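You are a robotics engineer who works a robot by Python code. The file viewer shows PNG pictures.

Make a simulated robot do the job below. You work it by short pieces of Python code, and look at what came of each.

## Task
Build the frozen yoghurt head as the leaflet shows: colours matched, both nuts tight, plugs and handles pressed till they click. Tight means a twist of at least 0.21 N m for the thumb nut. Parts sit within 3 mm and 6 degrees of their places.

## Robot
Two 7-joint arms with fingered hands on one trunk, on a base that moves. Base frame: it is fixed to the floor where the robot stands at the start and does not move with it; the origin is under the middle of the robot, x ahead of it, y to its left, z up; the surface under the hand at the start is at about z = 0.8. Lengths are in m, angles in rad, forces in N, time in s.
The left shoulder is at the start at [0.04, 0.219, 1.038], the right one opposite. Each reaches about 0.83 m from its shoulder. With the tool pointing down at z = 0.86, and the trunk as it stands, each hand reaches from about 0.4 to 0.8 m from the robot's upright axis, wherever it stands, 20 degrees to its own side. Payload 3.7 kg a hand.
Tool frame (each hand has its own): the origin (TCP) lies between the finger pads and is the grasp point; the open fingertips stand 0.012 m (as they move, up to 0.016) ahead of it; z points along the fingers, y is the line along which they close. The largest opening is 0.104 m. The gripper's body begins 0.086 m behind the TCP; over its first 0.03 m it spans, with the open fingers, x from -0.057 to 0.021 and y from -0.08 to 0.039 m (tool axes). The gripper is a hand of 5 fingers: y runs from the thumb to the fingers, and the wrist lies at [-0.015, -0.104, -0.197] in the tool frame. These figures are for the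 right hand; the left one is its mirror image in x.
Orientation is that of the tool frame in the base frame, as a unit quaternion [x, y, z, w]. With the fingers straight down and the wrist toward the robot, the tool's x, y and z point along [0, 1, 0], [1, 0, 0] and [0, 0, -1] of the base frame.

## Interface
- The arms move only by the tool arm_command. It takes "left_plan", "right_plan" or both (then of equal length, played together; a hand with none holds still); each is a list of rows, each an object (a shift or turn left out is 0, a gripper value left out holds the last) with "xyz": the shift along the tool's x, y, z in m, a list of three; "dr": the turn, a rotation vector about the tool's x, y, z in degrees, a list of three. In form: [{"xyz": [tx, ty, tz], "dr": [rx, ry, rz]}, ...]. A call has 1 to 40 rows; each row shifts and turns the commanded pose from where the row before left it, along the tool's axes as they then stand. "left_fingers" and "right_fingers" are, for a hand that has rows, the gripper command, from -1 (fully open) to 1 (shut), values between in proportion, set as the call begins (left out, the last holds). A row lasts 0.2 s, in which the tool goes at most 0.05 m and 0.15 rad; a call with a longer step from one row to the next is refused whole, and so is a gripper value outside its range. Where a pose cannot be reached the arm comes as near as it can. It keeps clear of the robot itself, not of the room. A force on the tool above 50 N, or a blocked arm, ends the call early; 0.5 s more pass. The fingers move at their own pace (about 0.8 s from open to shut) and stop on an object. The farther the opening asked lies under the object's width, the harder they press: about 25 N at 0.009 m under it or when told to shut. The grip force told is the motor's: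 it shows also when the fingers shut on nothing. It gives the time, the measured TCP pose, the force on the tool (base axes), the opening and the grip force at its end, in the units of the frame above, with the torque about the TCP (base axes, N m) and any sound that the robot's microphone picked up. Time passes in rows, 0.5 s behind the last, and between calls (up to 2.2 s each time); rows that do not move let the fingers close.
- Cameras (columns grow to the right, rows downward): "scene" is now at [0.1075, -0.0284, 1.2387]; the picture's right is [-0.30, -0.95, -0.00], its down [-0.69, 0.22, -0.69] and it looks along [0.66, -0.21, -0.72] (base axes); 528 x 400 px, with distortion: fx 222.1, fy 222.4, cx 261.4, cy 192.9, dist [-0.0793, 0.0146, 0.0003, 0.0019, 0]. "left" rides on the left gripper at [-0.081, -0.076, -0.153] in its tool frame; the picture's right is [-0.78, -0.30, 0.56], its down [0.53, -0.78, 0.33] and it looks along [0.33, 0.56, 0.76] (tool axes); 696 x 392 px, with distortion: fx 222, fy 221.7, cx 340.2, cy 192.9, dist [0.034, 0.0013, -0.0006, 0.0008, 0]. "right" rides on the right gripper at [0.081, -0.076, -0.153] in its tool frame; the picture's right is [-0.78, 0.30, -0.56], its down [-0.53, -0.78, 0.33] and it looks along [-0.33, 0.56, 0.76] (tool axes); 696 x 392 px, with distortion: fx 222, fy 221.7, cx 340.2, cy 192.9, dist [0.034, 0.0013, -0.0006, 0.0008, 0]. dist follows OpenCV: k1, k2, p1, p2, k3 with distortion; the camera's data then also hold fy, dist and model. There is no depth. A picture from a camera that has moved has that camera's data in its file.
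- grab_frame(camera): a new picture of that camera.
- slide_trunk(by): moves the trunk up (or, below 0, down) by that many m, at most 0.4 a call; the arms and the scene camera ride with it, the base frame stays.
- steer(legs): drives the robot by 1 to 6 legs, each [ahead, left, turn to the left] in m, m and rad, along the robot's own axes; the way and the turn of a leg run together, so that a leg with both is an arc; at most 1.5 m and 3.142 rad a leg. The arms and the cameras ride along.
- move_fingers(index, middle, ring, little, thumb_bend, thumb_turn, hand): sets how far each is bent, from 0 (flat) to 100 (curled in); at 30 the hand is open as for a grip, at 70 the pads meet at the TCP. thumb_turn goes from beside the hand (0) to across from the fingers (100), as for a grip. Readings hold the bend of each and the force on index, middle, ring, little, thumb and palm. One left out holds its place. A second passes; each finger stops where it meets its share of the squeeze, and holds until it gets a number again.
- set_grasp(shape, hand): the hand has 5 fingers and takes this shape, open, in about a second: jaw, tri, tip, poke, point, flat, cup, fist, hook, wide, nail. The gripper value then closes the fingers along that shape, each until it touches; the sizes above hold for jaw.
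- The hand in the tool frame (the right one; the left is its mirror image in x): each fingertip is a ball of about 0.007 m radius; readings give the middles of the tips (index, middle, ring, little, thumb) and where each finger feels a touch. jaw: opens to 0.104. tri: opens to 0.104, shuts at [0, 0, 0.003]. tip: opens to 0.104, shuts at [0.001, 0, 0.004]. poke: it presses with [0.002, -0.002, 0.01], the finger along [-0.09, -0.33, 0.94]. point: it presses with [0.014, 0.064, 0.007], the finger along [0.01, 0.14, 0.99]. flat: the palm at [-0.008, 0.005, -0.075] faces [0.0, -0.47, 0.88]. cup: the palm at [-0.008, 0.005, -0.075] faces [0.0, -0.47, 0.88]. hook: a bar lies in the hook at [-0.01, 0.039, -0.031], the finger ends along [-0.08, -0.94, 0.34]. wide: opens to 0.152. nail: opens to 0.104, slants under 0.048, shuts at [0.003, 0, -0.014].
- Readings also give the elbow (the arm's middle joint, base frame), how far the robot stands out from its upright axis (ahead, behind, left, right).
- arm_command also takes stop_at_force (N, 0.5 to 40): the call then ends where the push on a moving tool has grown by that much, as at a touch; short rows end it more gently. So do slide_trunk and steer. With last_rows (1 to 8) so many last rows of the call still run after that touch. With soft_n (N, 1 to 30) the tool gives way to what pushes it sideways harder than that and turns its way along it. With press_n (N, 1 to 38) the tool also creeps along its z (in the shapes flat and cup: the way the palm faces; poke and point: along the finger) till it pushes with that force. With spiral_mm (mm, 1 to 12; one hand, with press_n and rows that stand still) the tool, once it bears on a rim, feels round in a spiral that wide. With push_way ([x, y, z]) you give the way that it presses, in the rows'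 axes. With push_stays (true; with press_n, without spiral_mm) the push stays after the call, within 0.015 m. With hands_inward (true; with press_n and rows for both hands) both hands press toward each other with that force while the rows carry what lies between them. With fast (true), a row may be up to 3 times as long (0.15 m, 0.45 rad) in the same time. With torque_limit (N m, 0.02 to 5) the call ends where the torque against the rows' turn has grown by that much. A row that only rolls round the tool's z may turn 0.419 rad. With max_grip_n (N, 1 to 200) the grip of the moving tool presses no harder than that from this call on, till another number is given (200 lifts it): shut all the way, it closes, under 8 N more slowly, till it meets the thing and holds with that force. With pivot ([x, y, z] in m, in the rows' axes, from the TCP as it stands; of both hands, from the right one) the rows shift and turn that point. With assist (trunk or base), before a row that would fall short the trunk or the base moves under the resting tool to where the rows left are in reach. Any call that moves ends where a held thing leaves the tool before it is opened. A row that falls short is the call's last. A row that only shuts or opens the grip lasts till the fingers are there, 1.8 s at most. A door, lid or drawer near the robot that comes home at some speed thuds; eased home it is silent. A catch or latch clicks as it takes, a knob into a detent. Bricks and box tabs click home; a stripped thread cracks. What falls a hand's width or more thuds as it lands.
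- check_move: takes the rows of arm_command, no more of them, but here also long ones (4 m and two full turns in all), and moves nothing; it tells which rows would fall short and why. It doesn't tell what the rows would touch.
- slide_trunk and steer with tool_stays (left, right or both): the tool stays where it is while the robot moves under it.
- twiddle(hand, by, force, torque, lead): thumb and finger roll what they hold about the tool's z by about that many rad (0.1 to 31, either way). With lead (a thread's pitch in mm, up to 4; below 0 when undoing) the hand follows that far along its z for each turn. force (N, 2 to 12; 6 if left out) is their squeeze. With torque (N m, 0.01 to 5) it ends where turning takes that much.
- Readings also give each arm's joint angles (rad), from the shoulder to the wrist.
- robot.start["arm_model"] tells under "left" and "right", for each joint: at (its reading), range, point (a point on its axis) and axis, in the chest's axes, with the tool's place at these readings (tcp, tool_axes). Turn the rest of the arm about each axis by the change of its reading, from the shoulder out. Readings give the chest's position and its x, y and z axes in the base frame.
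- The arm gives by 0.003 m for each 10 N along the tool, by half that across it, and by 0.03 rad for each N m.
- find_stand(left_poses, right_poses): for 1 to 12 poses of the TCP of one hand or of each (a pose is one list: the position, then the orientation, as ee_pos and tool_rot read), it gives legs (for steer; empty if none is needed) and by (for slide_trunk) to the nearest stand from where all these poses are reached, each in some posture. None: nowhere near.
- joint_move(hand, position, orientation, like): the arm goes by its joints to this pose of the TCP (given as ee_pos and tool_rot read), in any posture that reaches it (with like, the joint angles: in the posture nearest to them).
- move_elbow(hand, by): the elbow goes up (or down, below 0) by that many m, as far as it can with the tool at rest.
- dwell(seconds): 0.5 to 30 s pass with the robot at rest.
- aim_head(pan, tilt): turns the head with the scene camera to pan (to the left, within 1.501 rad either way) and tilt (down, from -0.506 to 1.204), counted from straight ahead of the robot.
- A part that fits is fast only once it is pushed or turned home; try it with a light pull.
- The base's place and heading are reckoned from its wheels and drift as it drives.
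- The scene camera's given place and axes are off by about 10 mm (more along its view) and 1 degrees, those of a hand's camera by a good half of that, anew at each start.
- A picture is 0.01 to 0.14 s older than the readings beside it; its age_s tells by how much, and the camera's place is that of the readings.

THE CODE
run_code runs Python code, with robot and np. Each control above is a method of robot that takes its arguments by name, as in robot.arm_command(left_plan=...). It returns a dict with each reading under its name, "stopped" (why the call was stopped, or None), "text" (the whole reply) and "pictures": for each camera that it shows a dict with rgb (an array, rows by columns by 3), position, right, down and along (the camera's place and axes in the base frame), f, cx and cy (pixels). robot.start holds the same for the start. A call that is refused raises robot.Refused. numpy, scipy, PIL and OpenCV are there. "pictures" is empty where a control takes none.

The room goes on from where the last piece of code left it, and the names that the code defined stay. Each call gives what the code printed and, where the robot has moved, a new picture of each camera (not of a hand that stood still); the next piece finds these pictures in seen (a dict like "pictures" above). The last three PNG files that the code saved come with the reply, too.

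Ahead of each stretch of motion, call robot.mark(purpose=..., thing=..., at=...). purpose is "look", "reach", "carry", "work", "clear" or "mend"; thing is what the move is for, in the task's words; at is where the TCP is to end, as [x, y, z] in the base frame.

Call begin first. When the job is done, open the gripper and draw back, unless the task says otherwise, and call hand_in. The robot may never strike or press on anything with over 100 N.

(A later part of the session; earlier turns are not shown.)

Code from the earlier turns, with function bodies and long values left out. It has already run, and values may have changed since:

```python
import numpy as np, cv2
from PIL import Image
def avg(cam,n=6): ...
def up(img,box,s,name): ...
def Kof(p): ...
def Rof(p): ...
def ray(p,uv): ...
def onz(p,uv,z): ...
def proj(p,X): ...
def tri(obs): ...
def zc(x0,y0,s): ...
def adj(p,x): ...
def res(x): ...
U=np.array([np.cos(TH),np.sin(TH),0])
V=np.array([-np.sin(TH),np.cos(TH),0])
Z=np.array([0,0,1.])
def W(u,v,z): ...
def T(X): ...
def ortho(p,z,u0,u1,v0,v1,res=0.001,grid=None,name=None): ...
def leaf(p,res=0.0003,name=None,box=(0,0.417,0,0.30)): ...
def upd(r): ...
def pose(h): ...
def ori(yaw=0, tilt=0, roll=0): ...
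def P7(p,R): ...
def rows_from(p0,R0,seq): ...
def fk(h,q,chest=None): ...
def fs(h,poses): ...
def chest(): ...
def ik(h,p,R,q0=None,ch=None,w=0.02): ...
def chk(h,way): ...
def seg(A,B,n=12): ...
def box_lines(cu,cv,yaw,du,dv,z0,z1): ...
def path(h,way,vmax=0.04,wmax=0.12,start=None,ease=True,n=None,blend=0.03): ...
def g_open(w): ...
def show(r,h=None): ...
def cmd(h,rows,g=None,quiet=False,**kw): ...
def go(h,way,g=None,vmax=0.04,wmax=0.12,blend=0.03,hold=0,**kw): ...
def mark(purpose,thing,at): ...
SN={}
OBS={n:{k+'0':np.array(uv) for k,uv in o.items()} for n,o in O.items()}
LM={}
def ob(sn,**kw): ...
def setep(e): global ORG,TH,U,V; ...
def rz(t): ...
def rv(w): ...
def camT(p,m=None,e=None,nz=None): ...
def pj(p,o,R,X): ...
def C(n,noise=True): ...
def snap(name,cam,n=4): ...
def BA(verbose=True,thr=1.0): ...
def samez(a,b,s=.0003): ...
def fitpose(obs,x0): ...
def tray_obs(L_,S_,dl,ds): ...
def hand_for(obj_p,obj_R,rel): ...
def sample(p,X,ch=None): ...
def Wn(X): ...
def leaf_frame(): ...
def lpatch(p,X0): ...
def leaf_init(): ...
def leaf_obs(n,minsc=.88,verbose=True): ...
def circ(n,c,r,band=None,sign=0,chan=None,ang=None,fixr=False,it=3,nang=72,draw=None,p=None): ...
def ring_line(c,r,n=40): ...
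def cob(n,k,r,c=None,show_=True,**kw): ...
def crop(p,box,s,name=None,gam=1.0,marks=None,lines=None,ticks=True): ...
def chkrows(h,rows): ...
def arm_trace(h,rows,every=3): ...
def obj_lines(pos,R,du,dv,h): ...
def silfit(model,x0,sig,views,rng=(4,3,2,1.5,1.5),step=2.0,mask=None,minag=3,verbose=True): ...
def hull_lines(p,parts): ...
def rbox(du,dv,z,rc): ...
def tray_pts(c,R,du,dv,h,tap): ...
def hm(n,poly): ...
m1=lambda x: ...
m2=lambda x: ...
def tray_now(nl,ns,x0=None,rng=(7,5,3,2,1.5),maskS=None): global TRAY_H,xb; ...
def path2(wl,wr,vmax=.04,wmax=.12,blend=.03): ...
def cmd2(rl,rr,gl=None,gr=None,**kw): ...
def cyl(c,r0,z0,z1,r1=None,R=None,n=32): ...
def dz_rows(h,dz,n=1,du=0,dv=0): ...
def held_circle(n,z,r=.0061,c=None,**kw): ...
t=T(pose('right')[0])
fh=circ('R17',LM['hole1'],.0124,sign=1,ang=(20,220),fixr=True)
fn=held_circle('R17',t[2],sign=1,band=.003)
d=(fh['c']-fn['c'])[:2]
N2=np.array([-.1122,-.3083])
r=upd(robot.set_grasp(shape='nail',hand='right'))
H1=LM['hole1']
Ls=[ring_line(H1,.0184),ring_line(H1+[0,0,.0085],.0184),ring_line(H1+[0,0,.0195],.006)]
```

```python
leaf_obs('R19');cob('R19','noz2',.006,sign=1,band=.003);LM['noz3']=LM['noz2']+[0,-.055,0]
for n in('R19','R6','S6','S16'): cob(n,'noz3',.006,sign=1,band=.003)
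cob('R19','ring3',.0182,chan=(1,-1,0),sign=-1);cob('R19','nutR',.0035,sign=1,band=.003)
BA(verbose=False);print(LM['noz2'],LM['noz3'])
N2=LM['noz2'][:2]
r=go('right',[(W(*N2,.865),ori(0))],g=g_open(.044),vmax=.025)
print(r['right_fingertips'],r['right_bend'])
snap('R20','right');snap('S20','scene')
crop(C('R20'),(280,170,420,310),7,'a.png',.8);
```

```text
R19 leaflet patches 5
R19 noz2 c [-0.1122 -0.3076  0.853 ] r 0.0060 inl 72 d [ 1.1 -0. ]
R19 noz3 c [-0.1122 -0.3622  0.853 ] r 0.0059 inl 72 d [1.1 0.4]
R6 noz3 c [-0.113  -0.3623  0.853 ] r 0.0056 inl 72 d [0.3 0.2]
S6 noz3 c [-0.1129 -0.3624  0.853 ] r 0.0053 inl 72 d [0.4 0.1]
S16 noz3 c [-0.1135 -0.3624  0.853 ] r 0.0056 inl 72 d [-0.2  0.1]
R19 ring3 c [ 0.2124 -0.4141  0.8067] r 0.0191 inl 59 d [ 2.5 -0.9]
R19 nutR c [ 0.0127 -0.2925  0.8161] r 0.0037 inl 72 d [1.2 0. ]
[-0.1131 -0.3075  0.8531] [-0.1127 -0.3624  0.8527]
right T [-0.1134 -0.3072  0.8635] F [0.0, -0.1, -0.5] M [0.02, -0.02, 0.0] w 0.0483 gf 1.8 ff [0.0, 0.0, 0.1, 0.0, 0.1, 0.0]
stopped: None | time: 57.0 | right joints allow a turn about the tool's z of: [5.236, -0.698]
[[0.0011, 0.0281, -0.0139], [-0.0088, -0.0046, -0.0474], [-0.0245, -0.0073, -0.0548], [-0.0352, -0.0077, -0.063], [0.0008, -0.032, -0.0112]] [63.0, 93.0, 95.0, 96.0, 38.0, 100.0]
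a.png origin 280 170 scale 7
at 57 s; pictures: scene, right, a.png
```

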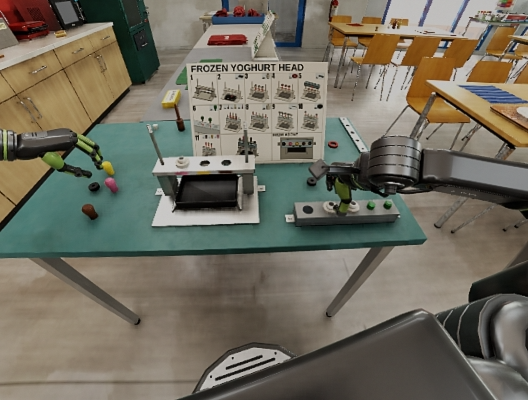

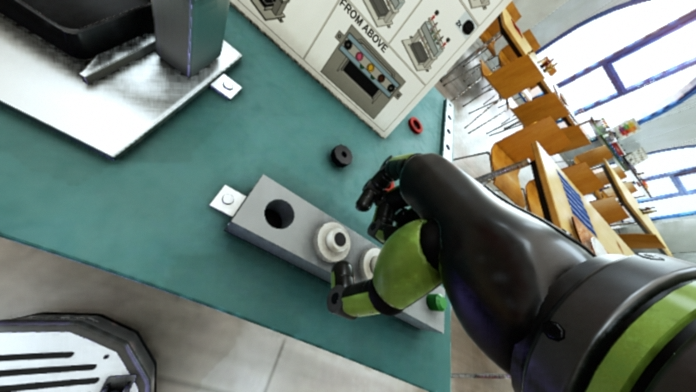

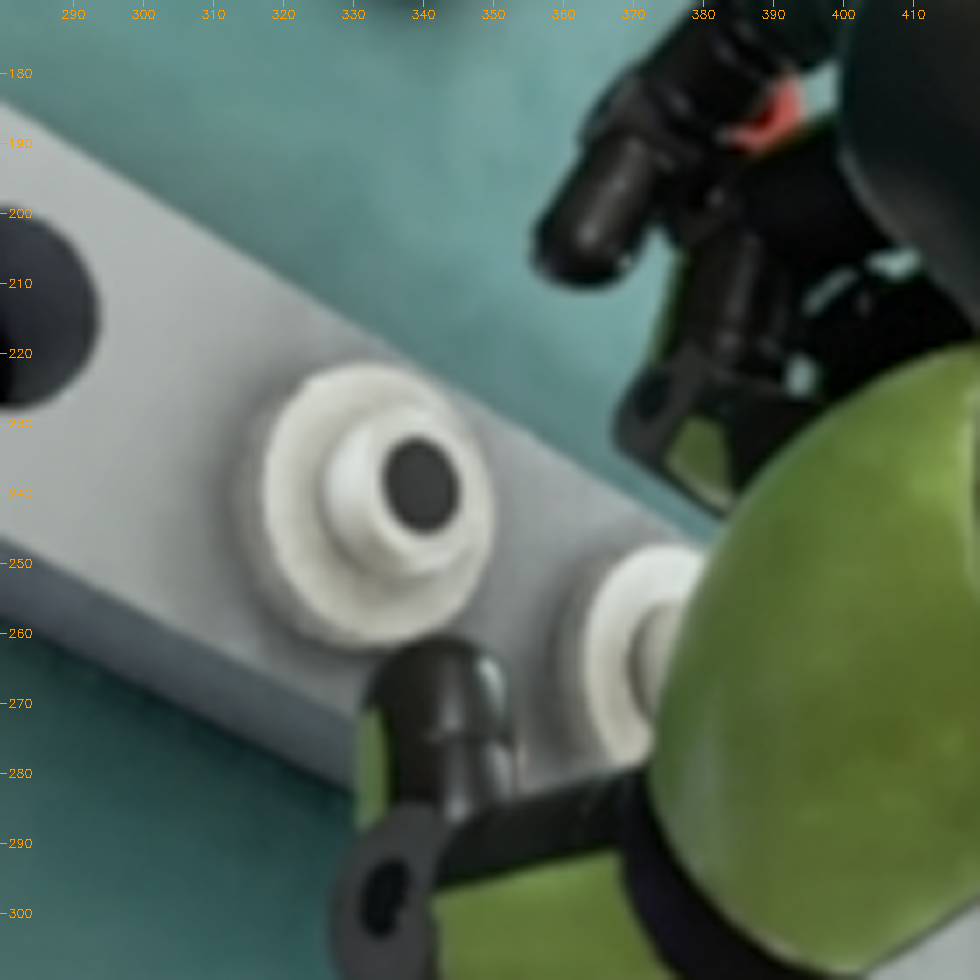

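```python
fn=circ('R20',LM['noz2'],.006,sign=1,band=.003);print(fn['c'])
N2=fn['c'][:2];G=W(N2[0]+.0015,N2[1]-.001,.829);mark('reach','nozzle',G)
r=go('right',[(G+Z*.011,ori(0))],vmax=.012);print(r['right_fingertips'])
snap('R21a','right')
r=go('right',[(G-Z*.005,ori(0))],vmax=.004,stop_at_force=2.5);print(r['right_fingertips'])
snap('R21','right')
crop(C('R21a'),(310,180,410,300),8,'a.png',.8);crop(C('R21'),(310,180,410,300),8,'b.png',.8);
```

```text
[-0.1137 -0.3081  0.8531]
right T [-0.1115 -0.3081  0.8413] F [-0.7, 2.3, -0.7] M [-0.02, -0.01, -0.01] w 0.0425 gf 0.0 ff [0.0, 0.0, 0.0, 0.0, 0.1, 0.0]
stopped: None | time: 58.1 | right joints allow a turn about the tool's z of: [5.236, -0.698]
[[0.0009, 0.0263, -0.0138], [-0.0081, -0.0047, -0.0477], [-0.0252, -0.0075, -0.0564], [-0.0357, -0.0073, -0.0629], [0.0012, -0.0294, -0.0152]]
right T [-0.1117 -0.3103  0.8283] F [0.0, 0.4, 0.8] M [0.03, 0.02, -0.01] w 0.0445 gf 0.1 ff [0.0, 1.1, 0.0, 0.0, 0.0, 0.0]
stopped: stopped in row 6 (right hand): the force on the tool changed by as much as was asked; the commanded pose now lies on the row's line, as far along as the tool got | time: 59.9 | right joints allow a turn about the tool's z of: [5.236, -0.698] | stopped in row 6 (right hand): the force on the tool changed by as much as was asked; the commanded pose now lies on the row's line, as far along as the tool got
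[[0.0011, 0.0287, -0.014], [-0.0095, -0.0042, -0.0478], [-0.0252, -0.0075, -0.0564], [-0.0366, -0.0082, -0.0621], [0.0007, -0.0298, -0.0149]]
a.png origin 310 180 scale 8
b.png origin 310 180 scale 8
at 60 s; pictures: scene, right, a.png, b.png
```

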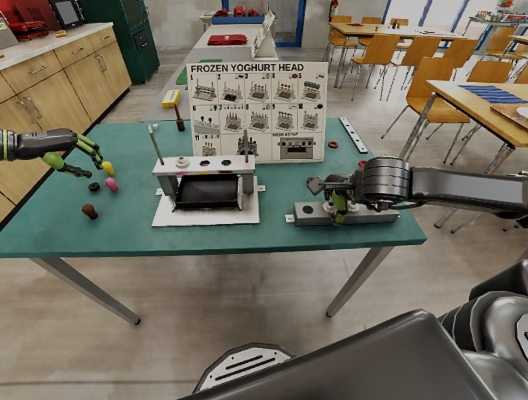

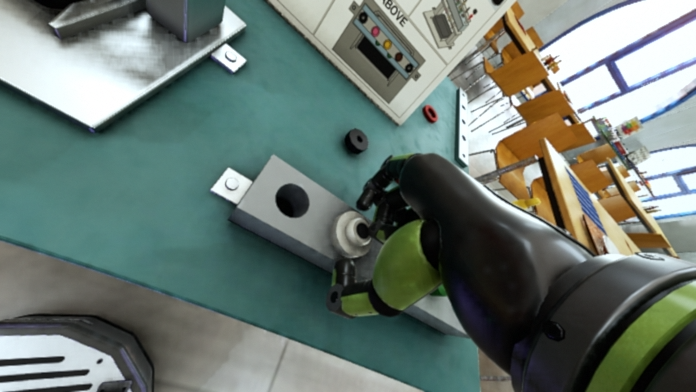

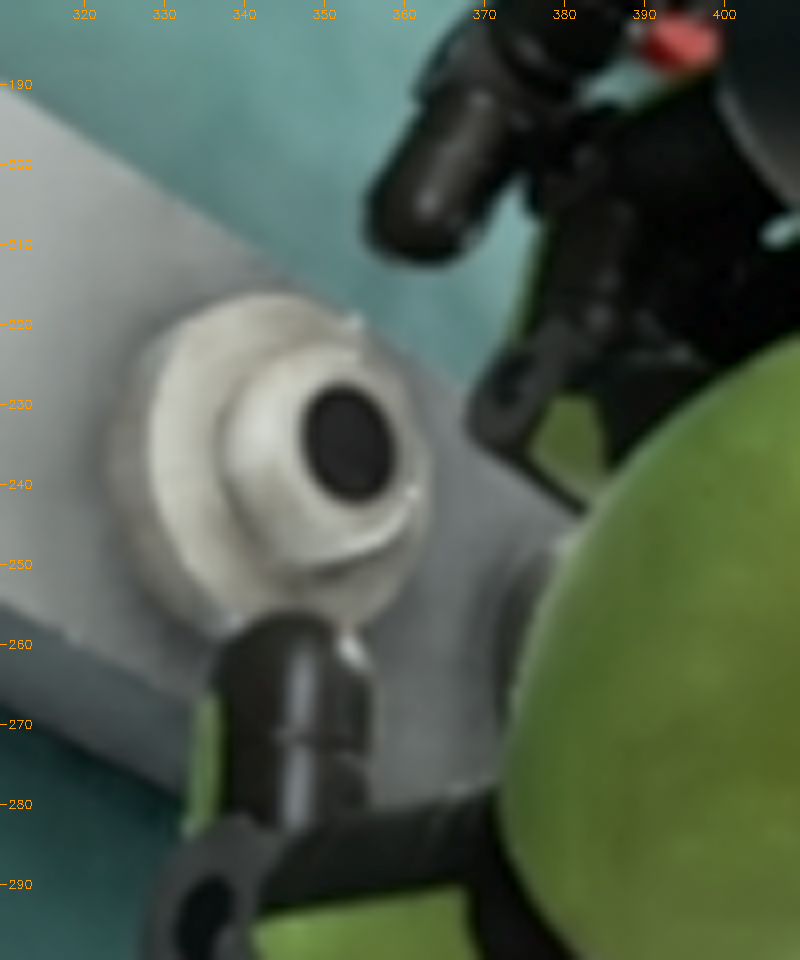

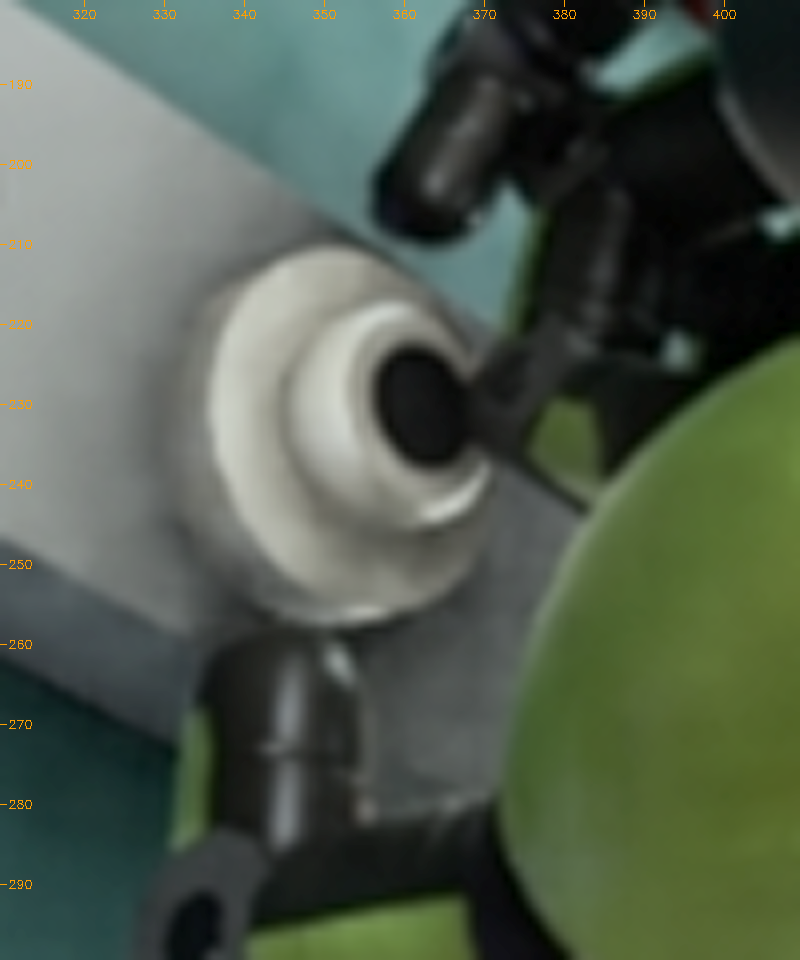

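```python
r=cmd('right',[{}],g=1,max_grip_n=8);print(r['right_fingertips'])
snap('R22a','right')
H2=LM['hole2'];mark('carry','nozzle',W(H2[0],H2[1],.895))
if min(r['right_finger forces'][i] for i in(0,4))>2:
    p0,R0_=pose('right');r=go('right',[(p0+Z*.012,R0_)],vmax=.006);print(r['right_fingertips'])
snap('R22','right')
crop(C('R22a'),(310,180,410,300),8,'a.png',.8);crop(C('R22'),(310,180,410,300),8,'b.png',.8);
```

```text
right T [-0.1116 -0.3101  0.8284] F [0.0, -0.2, 1.1] M [0.04, 0.0, 0.04] w 0.0299 gf 8.2 ff [7.8, 0.0, 0.0, 0.0, 7.8, 0.1]
stopped: None | time: 61.4 | right joints allow a turn about the tool's z of: [5.236, -0.698]
[[0.0018, 0.0216, -0.0153], [-0.0078, -0.003, -0.0527], [-0.025, -0.0076, -0.0608], [-0.0348, -0.0085, -0.0664], [0.0021, -0.0245, -0.0149]]
right T [-0.1116 -0.3101  0.8386] F [1.5, 0.6, -0.2] M [0.0, -0.03, -0.03] w 0.0299 gf 8.1 ff [8.9, 0.0, 0.0, 0.1, 9.0, 0.0]
stopped: None | time: 62.5 | right joints allow a turn about the tool's z of: [5.236, -0.698]
[[0.0018, 0.0216, -0.0153], [-0.009, -0.0023, -0.0598], [-0.0249, -0.0042, -0.0665], [-0.0367, -0.0062, -0.0708], [0.0019, -0.024, -0.0153]]
a.png origin 310 180 scale 8
b.png origin 310 180 scale 8
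at 62 s; pictures: scene, right, a.png, b.png
```

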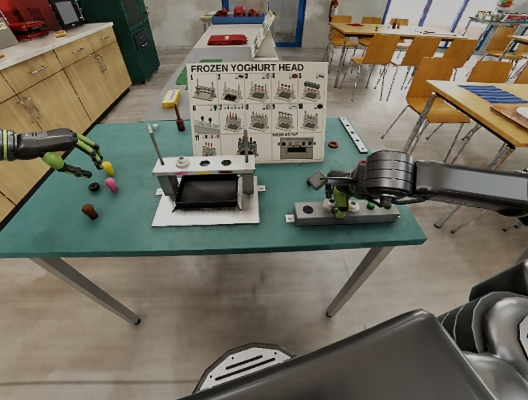

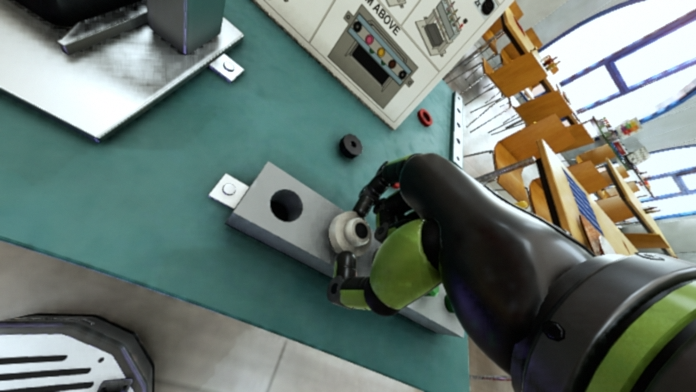

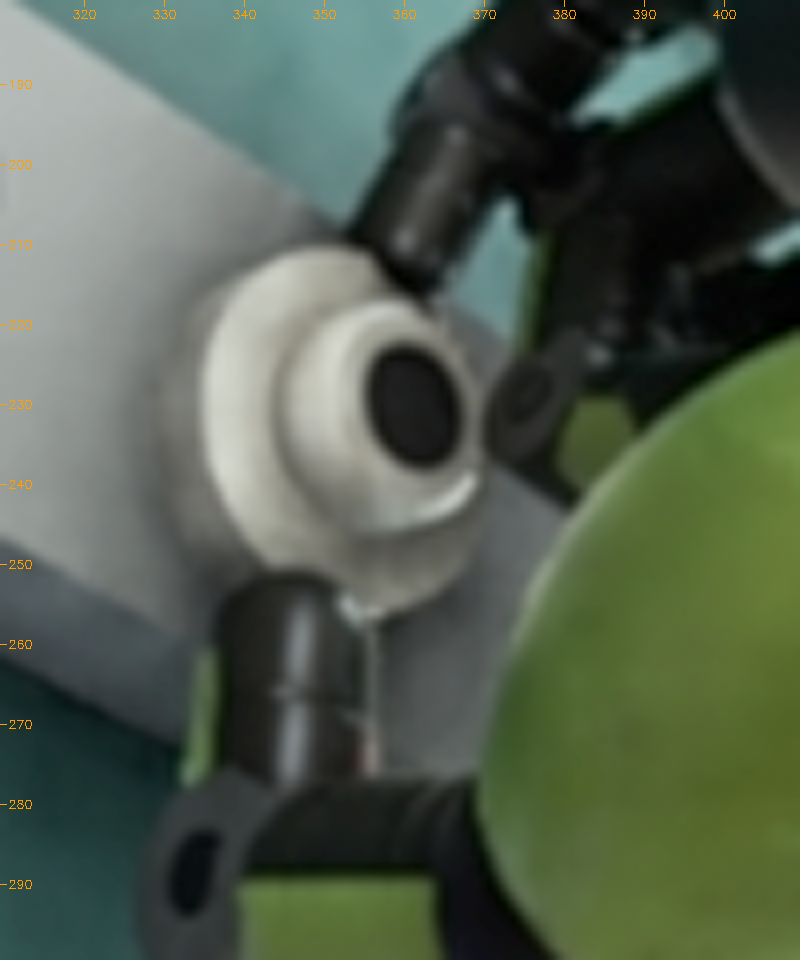

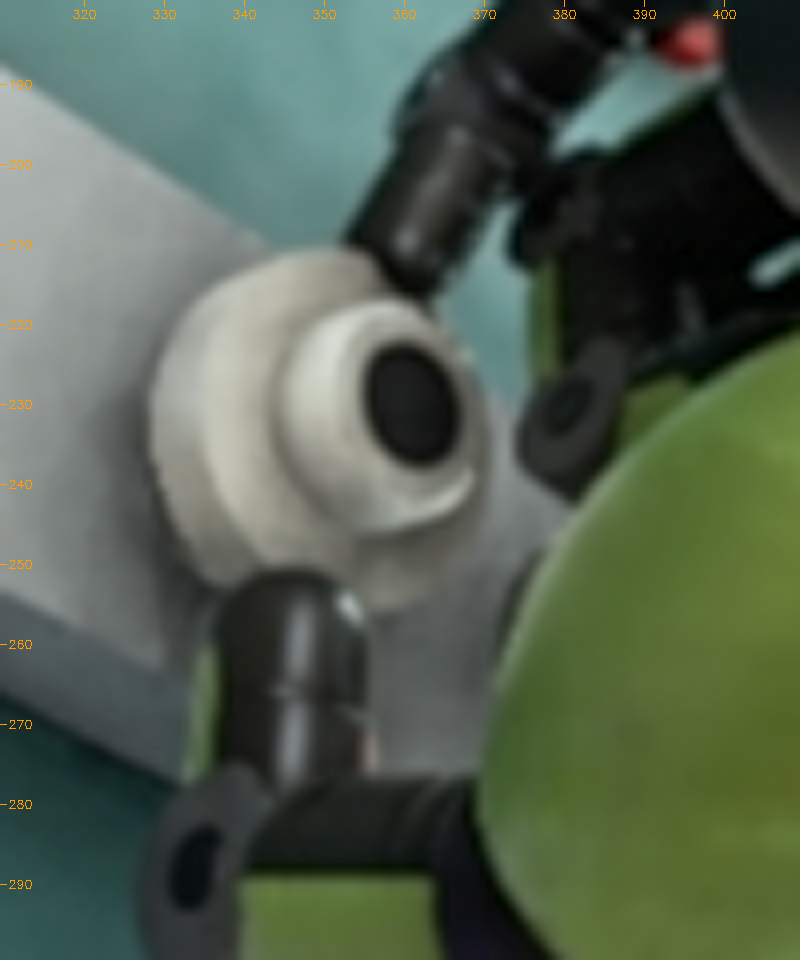

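```python
def offs_of(n,z,r=.0061,c=None,**kw):
    f=held_circle(n,z,r,c,**kw);return f['c']-T(np.array(SN[n]['st'][SN[n]['cam']+'_ee_pos'])),f
o,f=offs_of('R22',T(pose('right')[0])[2]+.0245,sign=1,band=.004);print(o,f['inl'])
p0,R0_=pose('right')
r=go('right',[(p0+Z*.055,R0_),(W(-.10,-.20,.925),ori(0)),(W(-.088,-.04,.94),ori(0)),(W(H2[0]-o[0],H2[1]-o[1],.932),ori(0))],blend=.03,vmax=.035)
snap('R23','right');snap('L23','left')
def align(n,hole,dz,ang=(20,220),r=.0124):
    t=T(pose(SN[n]['cam'])[0]);fh=circ(n,LM[hole],r,sign=1,ang=ang,fixr=True);fn=held_circle(n,t[2]+dz,sign=1,band=.004)
    print('hole',fh['c'],fh['inl'],'part',fn['c'],fn['inl'],'map',LM[hole]);return (fh['c']-fn['c'])[:2],fh,fn
d,fh,fn=align('R23','hole2',.0245);print(d)
crop(C('R23'),(280,170,420,310),7,'a.png',.9,lines=[ring_line(fh['c'],.0124),ring_line(fn['c'],.006)]);crop(C('L23'),(350,40,450,140),9,'c.png',.9,lines=[Wn(seg(H2,H2+[0,0,.06]))]);
```

```text
[-0.0015  0.0029  0.0245] 70
right T [-0.0038 -0.0012  0.9311] F [0.4, -0.1, -0.8] M [0.03, -0.03, 0.0] w 0.0298 gf 8.2 ff [8.4, 0.1, 0.0, 0.0, 8.5, 0.0]
stopped: None | time: 65.7 | right joints allow a turn about the tool's z of: [1.396, -1.047]
hole [-0.0043  0.0033  0.8994] 70 part [-0.0041  0.0013  0.9556] 23 map [-0.0045  0.002   0.8994]
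[-0.0002  0.002 ]
a.png origin 280 170 scale 7
c.png origin 350 40 scale 9
at 66 s; pictures: scene, right, a.png, c.png
```

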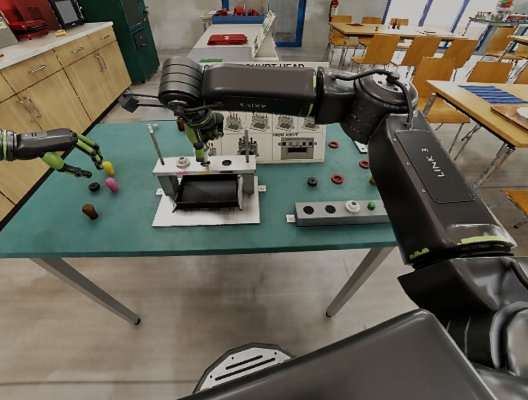

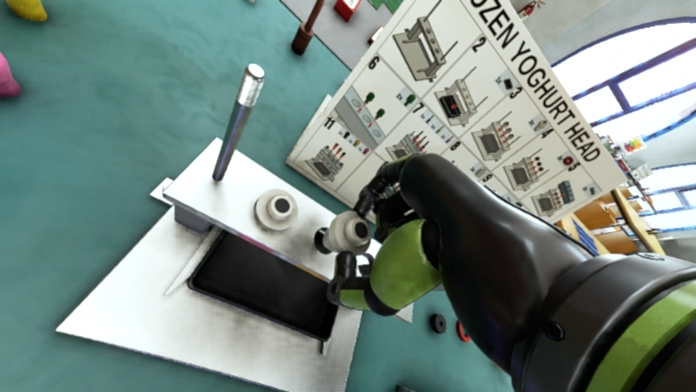

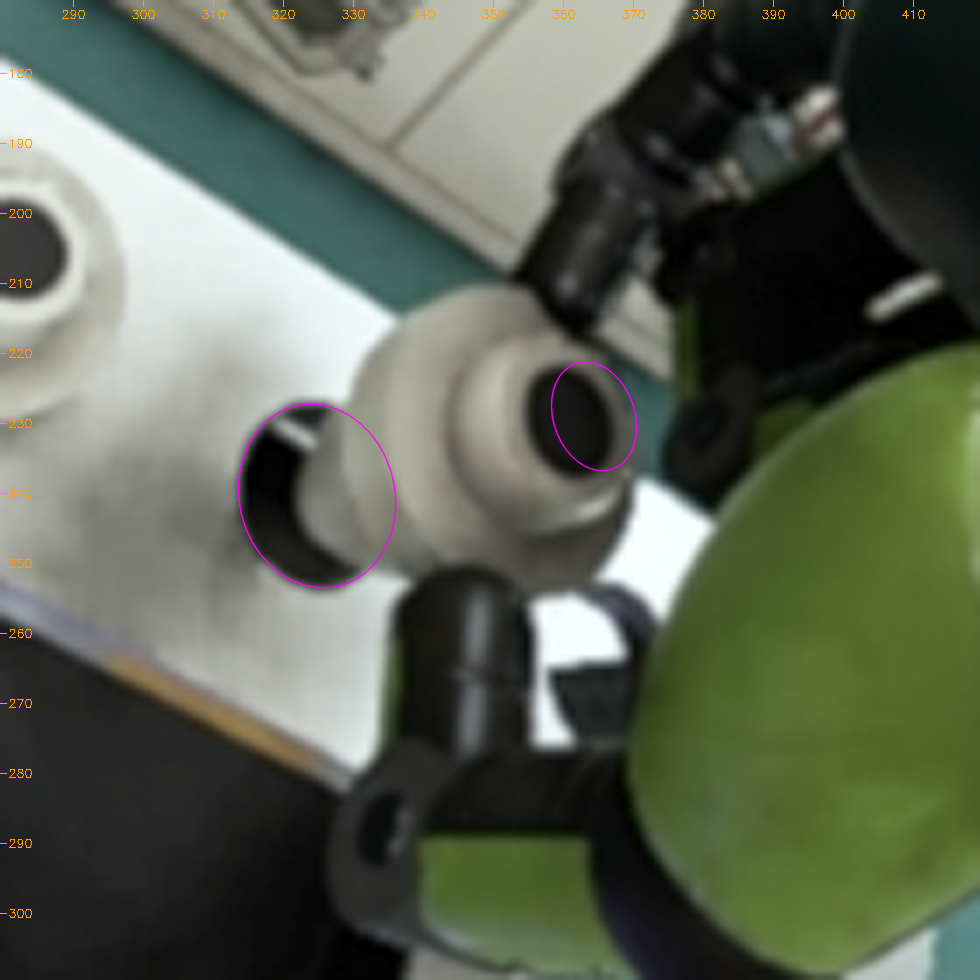

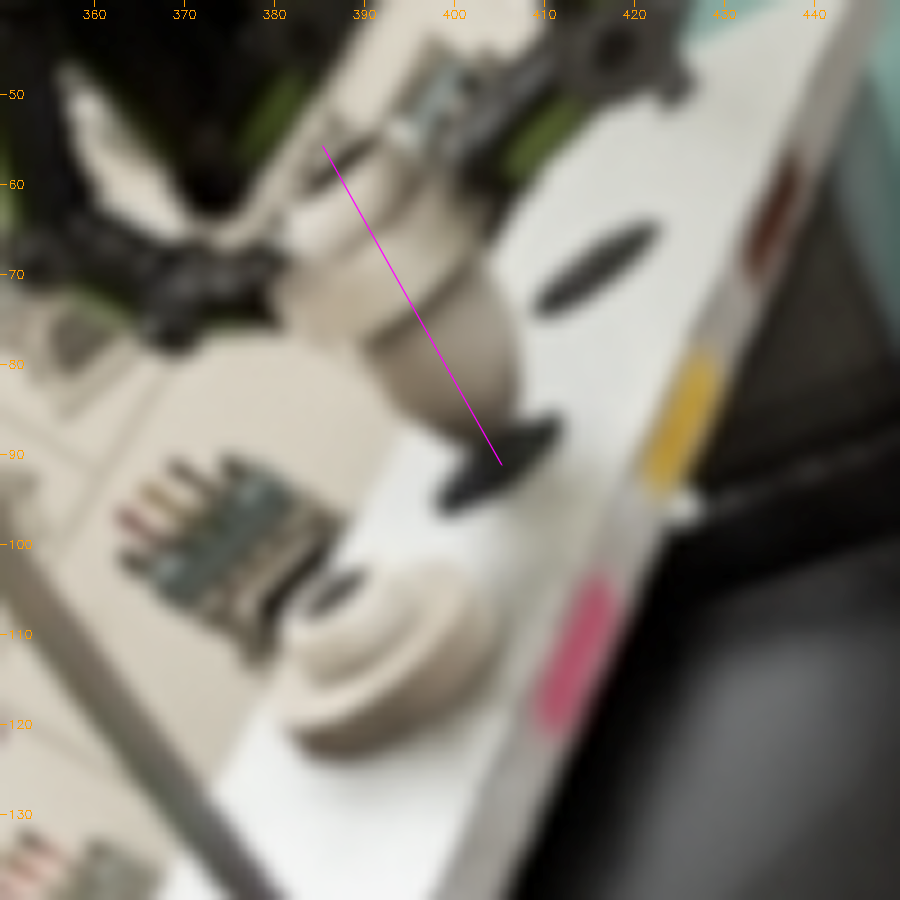

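```python
def align(n,hole,o,ang=(20,220),r=.0124):
    t=T(pose(SN[n]['cam'])[0]);fh=circ(n,LM[hole],r,sign=1,ang=ang,fixr=True);fn=circ(n,t+o,.006,sign=1,band=.004)
    print('hole',fh['c'],fh['inl'],'part',fn['c'],fn['inl'],'map',LM[hole]);return (fh['c']-fn['c'])[:2],fh,fn
d,fh,fn=align('R23','hole2',o);print(d)
if np.linalg.norm(d)<.004 and fn['inl']>50:
    p0,R0_=pose('right');p1=p0+d[0]*U+d[1]*V
    r=go('right',[(p1-Z*.012,R0_),(p1-Z*.041,R0_)],vmax=.008,blend=.004,stop_at_force=4)
snap('R24','right');snap('L24','left')
H2=LM['hole2'];Ls=[ring_line(H2,.0184),ring_line(H2+[0,0,.0195],.006)]
crop(C('R24'),(300,180,400,300),8,'a.png',.9,lines=Ls);crop(C('L24'),(360,50,440,130),11,'c.png',.9,lines=Ls);
```

```text
hole [-0.0043  0.0033  0.8994] 70 part [-0.0065  0.0043  0.9556] 71 map [-0.0045  0.002   0.8994]
[ 0.0022 -0.0009]
right T [-0.0028 -0.0026  0.8933] F [0.3, -0.7, 4.2] M [0.01, -0.02, -0.01] w 0.03 gf 7.5 ff [9.7, 0.0, 0.0, 0.1, 9.3, 0.1]
stopped: None | time: 67.8 | right joints allow a turn about the tool's z of: [1.396, -1.047]
a.png origin 300 180 scale 8
c.png origin 360 50 scale 11
at 68 s; pictures: scene, right, a.png, c.png
```

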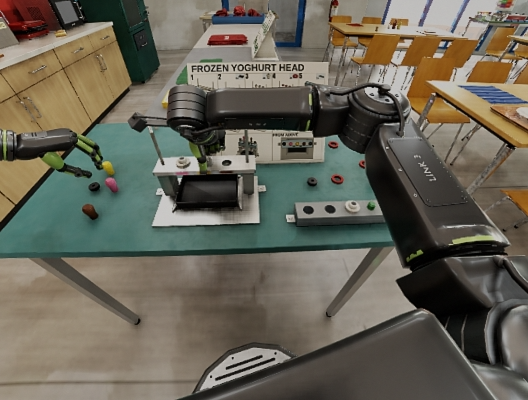

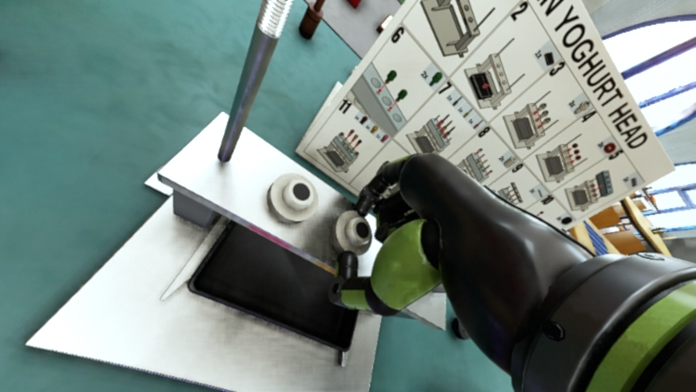

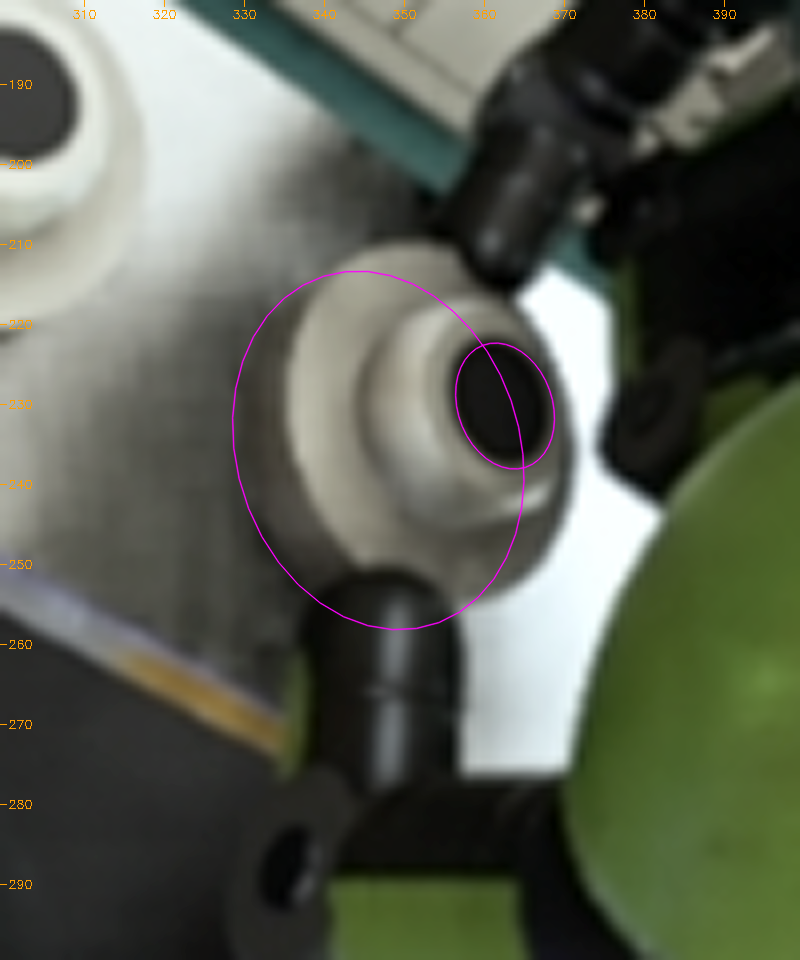

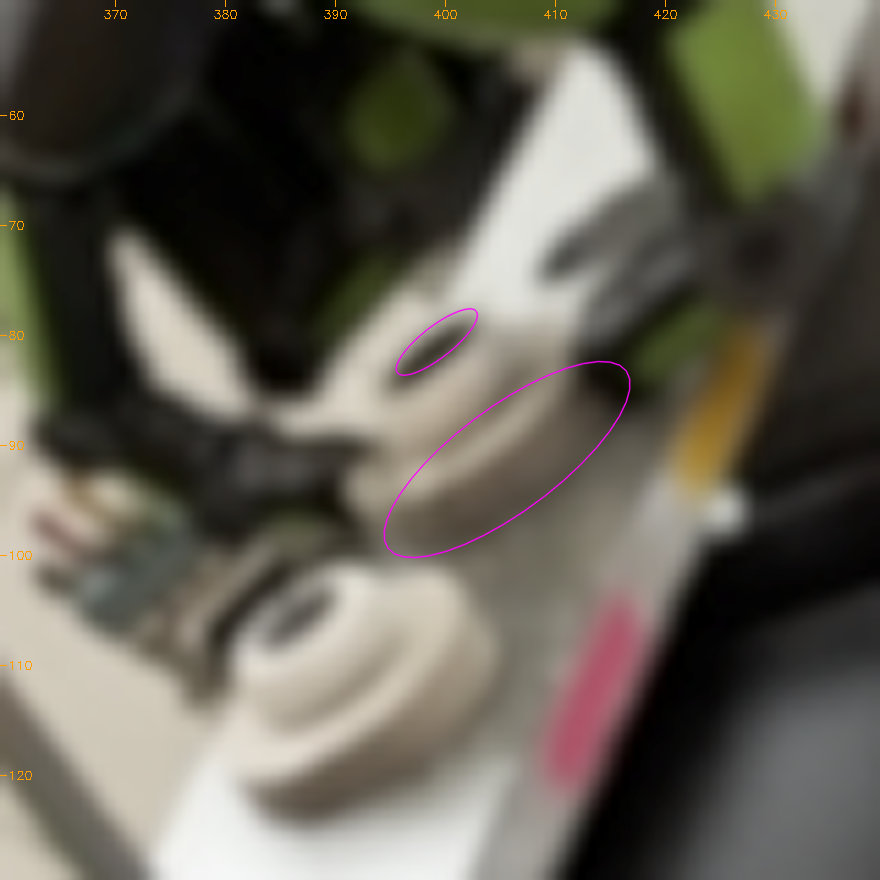

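```python
snap('S24','scene')
def front(p,u,v0,v1,z0,z1,res=.0003,grid=.02,gam=.6):
    vs=np.arange(v1,v0,-res);zs=np.arange(z1,z0,-res);vv,zz=np.meshgrid(vs,zs);X=np.stack([0*vv+u,vv,zz],-1)
    im,ok=sample(p,Wn(X));im=np.ascontiguousarray((255*(im.clip(0,255)/255)**gam).astype(np.uint8));ov=im.copy()
    for g in np.arange(np.ceil(z0/grid),z1/grid): y=int((z1-g*grid)/res);cv2.line(ov,(0,y),(9999,y),(255,255,0),1)
    for g in np.arange(np.ceil(v0/grid),v1/grid): x=int((v1-g*grid)/res);cv2.line(ov,(x,0),(x,9999),(255,255,0),1)
    im=np.ascontiguousarray((.75*im+.25*ov).astype(np.uint8))
    for g in np.arange(np.ceil(z0/grid),z1/grid): cv2.putText(im,'%.2f'%(g*grid),(2,int((z1-g*grid)/res)-2),0,.45,(255,0,255),1)
    for g in np.arange(np.ceil(v0/grid),v1/grid): cv2.putText(im,'%.2f'%(g*grid),(int((v1-g*grid)/res)+2,12),0,.45,(255,0,255),1)
    return im
Image.fromarray(np.hstack([front(C('S24'),-.004,-.13,.06,.86,1.08),front(C('S17'),-.004,-.07,.12,.92,1.14)])).save('a.png')
```

```text
at 68 s; pictures: a.png
```

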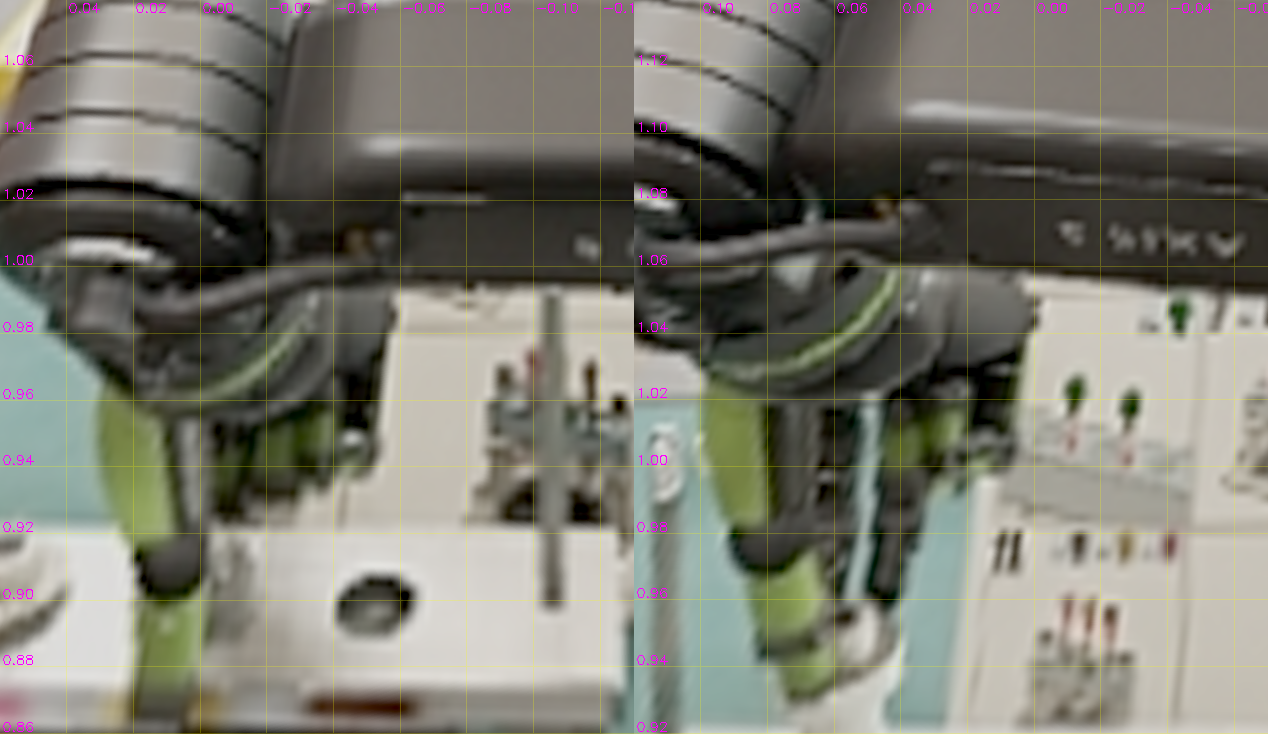

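```python
def tcp_for(pt,R,off): return W(*pt)-R.apply(off)
NAIL=np.array([.0015,-.0015,-.015])
p0,R0_=pose('right');mark('clear','nozzle',p0+Z*.04)
r=cmd('right',dz_rows('right',.001)+[{}],g=g_open(.044))
N3=LM['noz3'];R3=ori(0,0,-18);mark('reach','nozzle',tcp_for((N3[0],N3[1],.841),R3,NAIL))
r=go('right',[(p0+Z*.04,R0_),(W(-.088,-.04,.94),ori(0,0,-8)),(W(-.11,-.30,.90),R3),(tcp_for((N3[0],N3[1],.868),R3,NAIL),R3)],blend=.03)
print(r['right_fingertips'])
snap('R25','right');snap('L25','left');snap('S25','scene')
fn=circ('R25',LM['noz3'],.006,sign=1,band=.004);print(fn['c'],fn['inl'],LM['noz3'])
crop(C('R25'),(280,170,420,310),7,'a.png',.9,lines=[ring_line(fn['c'],.006)]);crop(C('L25'),(360,50,440,130),11,'c.png',.9,lines=Ls);
```

```text
right T [-0.0036 -0.0006  0.8933] F [0.4, -0.1, 2.8] M [-0.04, 0.0, -0.01] w 0.0431 gf 0.0 ff [1.2, 0.1, 0.0, 0.0, 2.5, 0.0]
stopped: None | time: 68.7 | right joints allow a turn about the tool's z of: [1.396, -1.047]
right T [-0.1107 -0.3697  0.8542] F [-0.9, 0.0, 0.2] M [0.03, 0.0, 0.0] w 0.0444 gf 0.2 ff [0.1, 0.1, 0.1, 0.0, 0.1, 0.0]
stopped: None | time: 71.9 | right joints allow a turn about the tool's z of: [5.236, -0.698]
[[0.0025, 0.0288, -0.0141], [-0.0097, -0.0036, -0.0471], [-0.0248, -0.0078, -0.0553], [-0.0358, -0.0086, -0.0621], [0.0012, -0.0302, -0.0145]]
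[-0.1135 -0.3612  0.8527] 69 [-0.1127 -0.3624  0.8527]
a.png origin 280 170 scale 7
c.png origin 360 50 scale 11
at 72 s; pictures: scene, right, a.png, c.png
```

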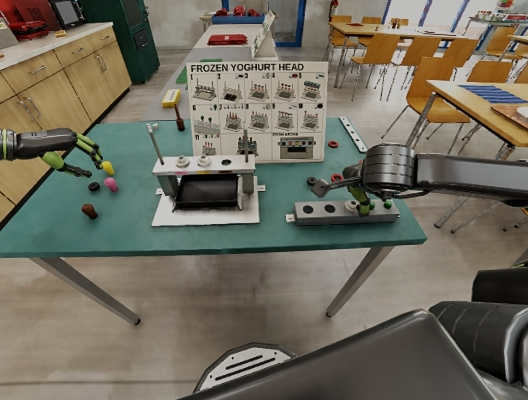

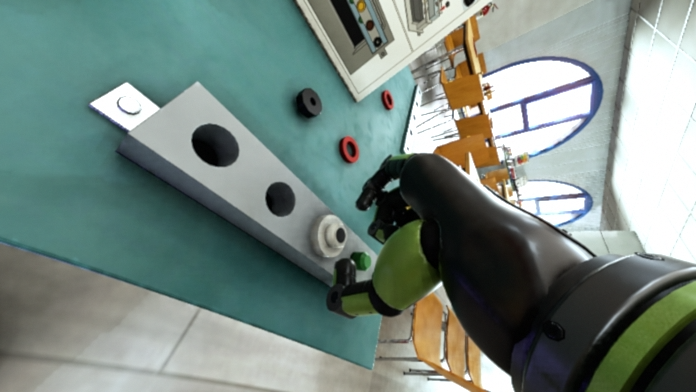

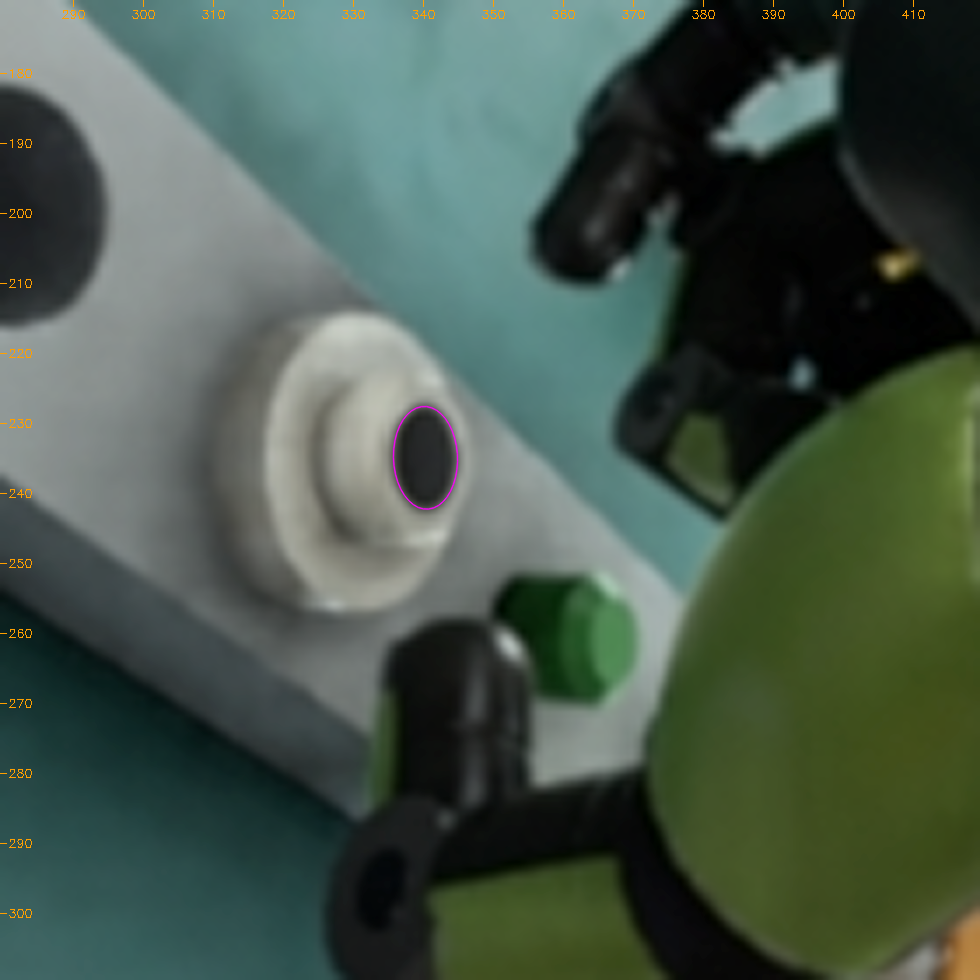

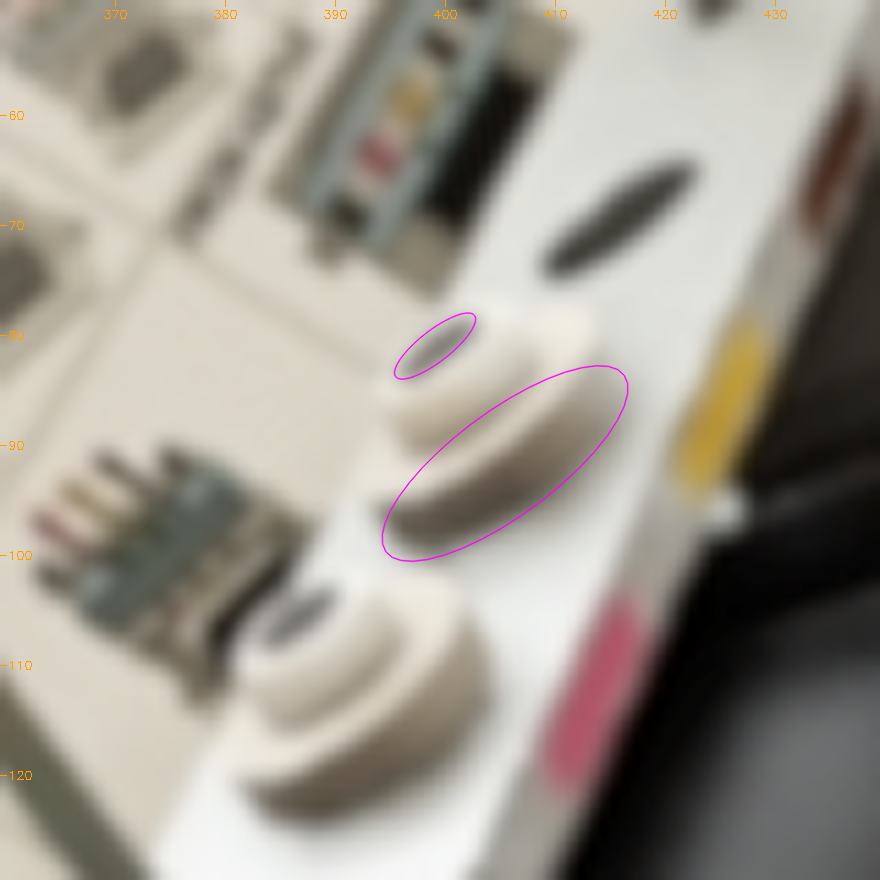

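```python
for n in('R23','R24','R25'): leaf_obs(n)
cob('R25','noz3',.006,sign=1,band=.004);cob('R25','nutR',.0035,sign=1,band=.003);ob('R25',rackBL=(198,81.5),rackFL=(128.5,133))
for n in('R0','R6','R20','R21'): cob(n,'nutR',.0035,sign=1,band=.003)
OBS['noz1'].pop('L0',None)
BA();print(LM['noz3'],LM['hole3'],LM['nutR'],LM['rackFL'])
fn=circ('R25',LM['noz3'],.006,sign=1,band=.004);N3=(fn['c']+LM['noz3'])/2;print(N3)
G=tcp_for((N3[0],N3[1],.8405),R3,NAIL)
r=go('right',[(G+Z*.012,R3),(G,R3)],vmax=.006,blend=.003,stop_at_force=2.5);print(r['right_fingertips'])
snap('R26a','right')
crop(C('R26a'),(310,180,410,300),8,'a.png',.8);
```

```text
R23 leaflet patches 17
R24 leaflet patches 18
R25 leaflet patches 0
R25 noz3 c [-0.1135 -0.3612  0.8527] r 0.0061 inl 69 d [-0.8  1.3]
R25 nutR c [ 0.0098 -0.2919  0.8164] r 0.0041 inl 68 d [-1.7  0.5]
R0 nutR c [ 0.0114 -0.2923  0.8164] r 0.0040 inl 72 d [-0.1  0.1]
R6 nutR c [ 0.0122 -0.2923  0.8164] r 0.0036 inl 72 d [0.7 0.2]
R20 nutR c [ 0.0112 -0.2935  0.8164] r 0.0039 inl 66 d [-0.3 -1.1]
R21 nutR c [ 0.0102 -0.293   0.8164] r 0.0039 inl 65 d [-1.2 -0.5]
rms 0.48964847203119627 it 3
scene [  4.5   5.3 -22.5   4.6   3.1 -10.5] +- [0.9 0.9 0.8 1.3 1.2 0.9]
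left [ -0.5  -0.4 -11.    3.1   0.7  -1. ] +- [0.5 0.5 0.6 1.1 0.9 0.9]
right [-5.3 -2.7 -4.1  1.2  0.8 -3.9] +- [0.5 0.5 0.7 1.  1.  0.9]
EP [ 0.4443 -0.0628 -0.2526] +- [0.0004 0.0004 0.0007]
  res baseFL L14 [-0.5 -1.3]
  tip L14 [1.5 0.1]
[-0.1128 -0.3634  0.8518] [-0.0044 -0.0532  0.8993] [ 0.012  -0.2933  0.8151] [-0.1382 -0.2239  0.8327]
[-0.1129 -0.3634  0.8518]
right T [-0.1121 -0.3695  0.828 ] F [0.5, 0.4, 2.5] M [0.01, 0.02, 0.0] w 0.0444 gf 0.0 ff [0.1, 0.1, 0.0, 0.0, 1.7, 0.1]
stopped: None | time: 73.5 | right joints allow a turn about the tool's z of: [5.236, -0.698]
[[0.0025, 0.0288, -0.0141], [-0.0097, -0.0036, -0.0471], [-0.0248, -0.0078, -0.0553], [-0.0358, -0.0086, -0.0621], [0.0012, -0.0302, -0.0145]]
a.png origin 310 180 scale 8
at 73 s; pictures: scene, right, a.png
```

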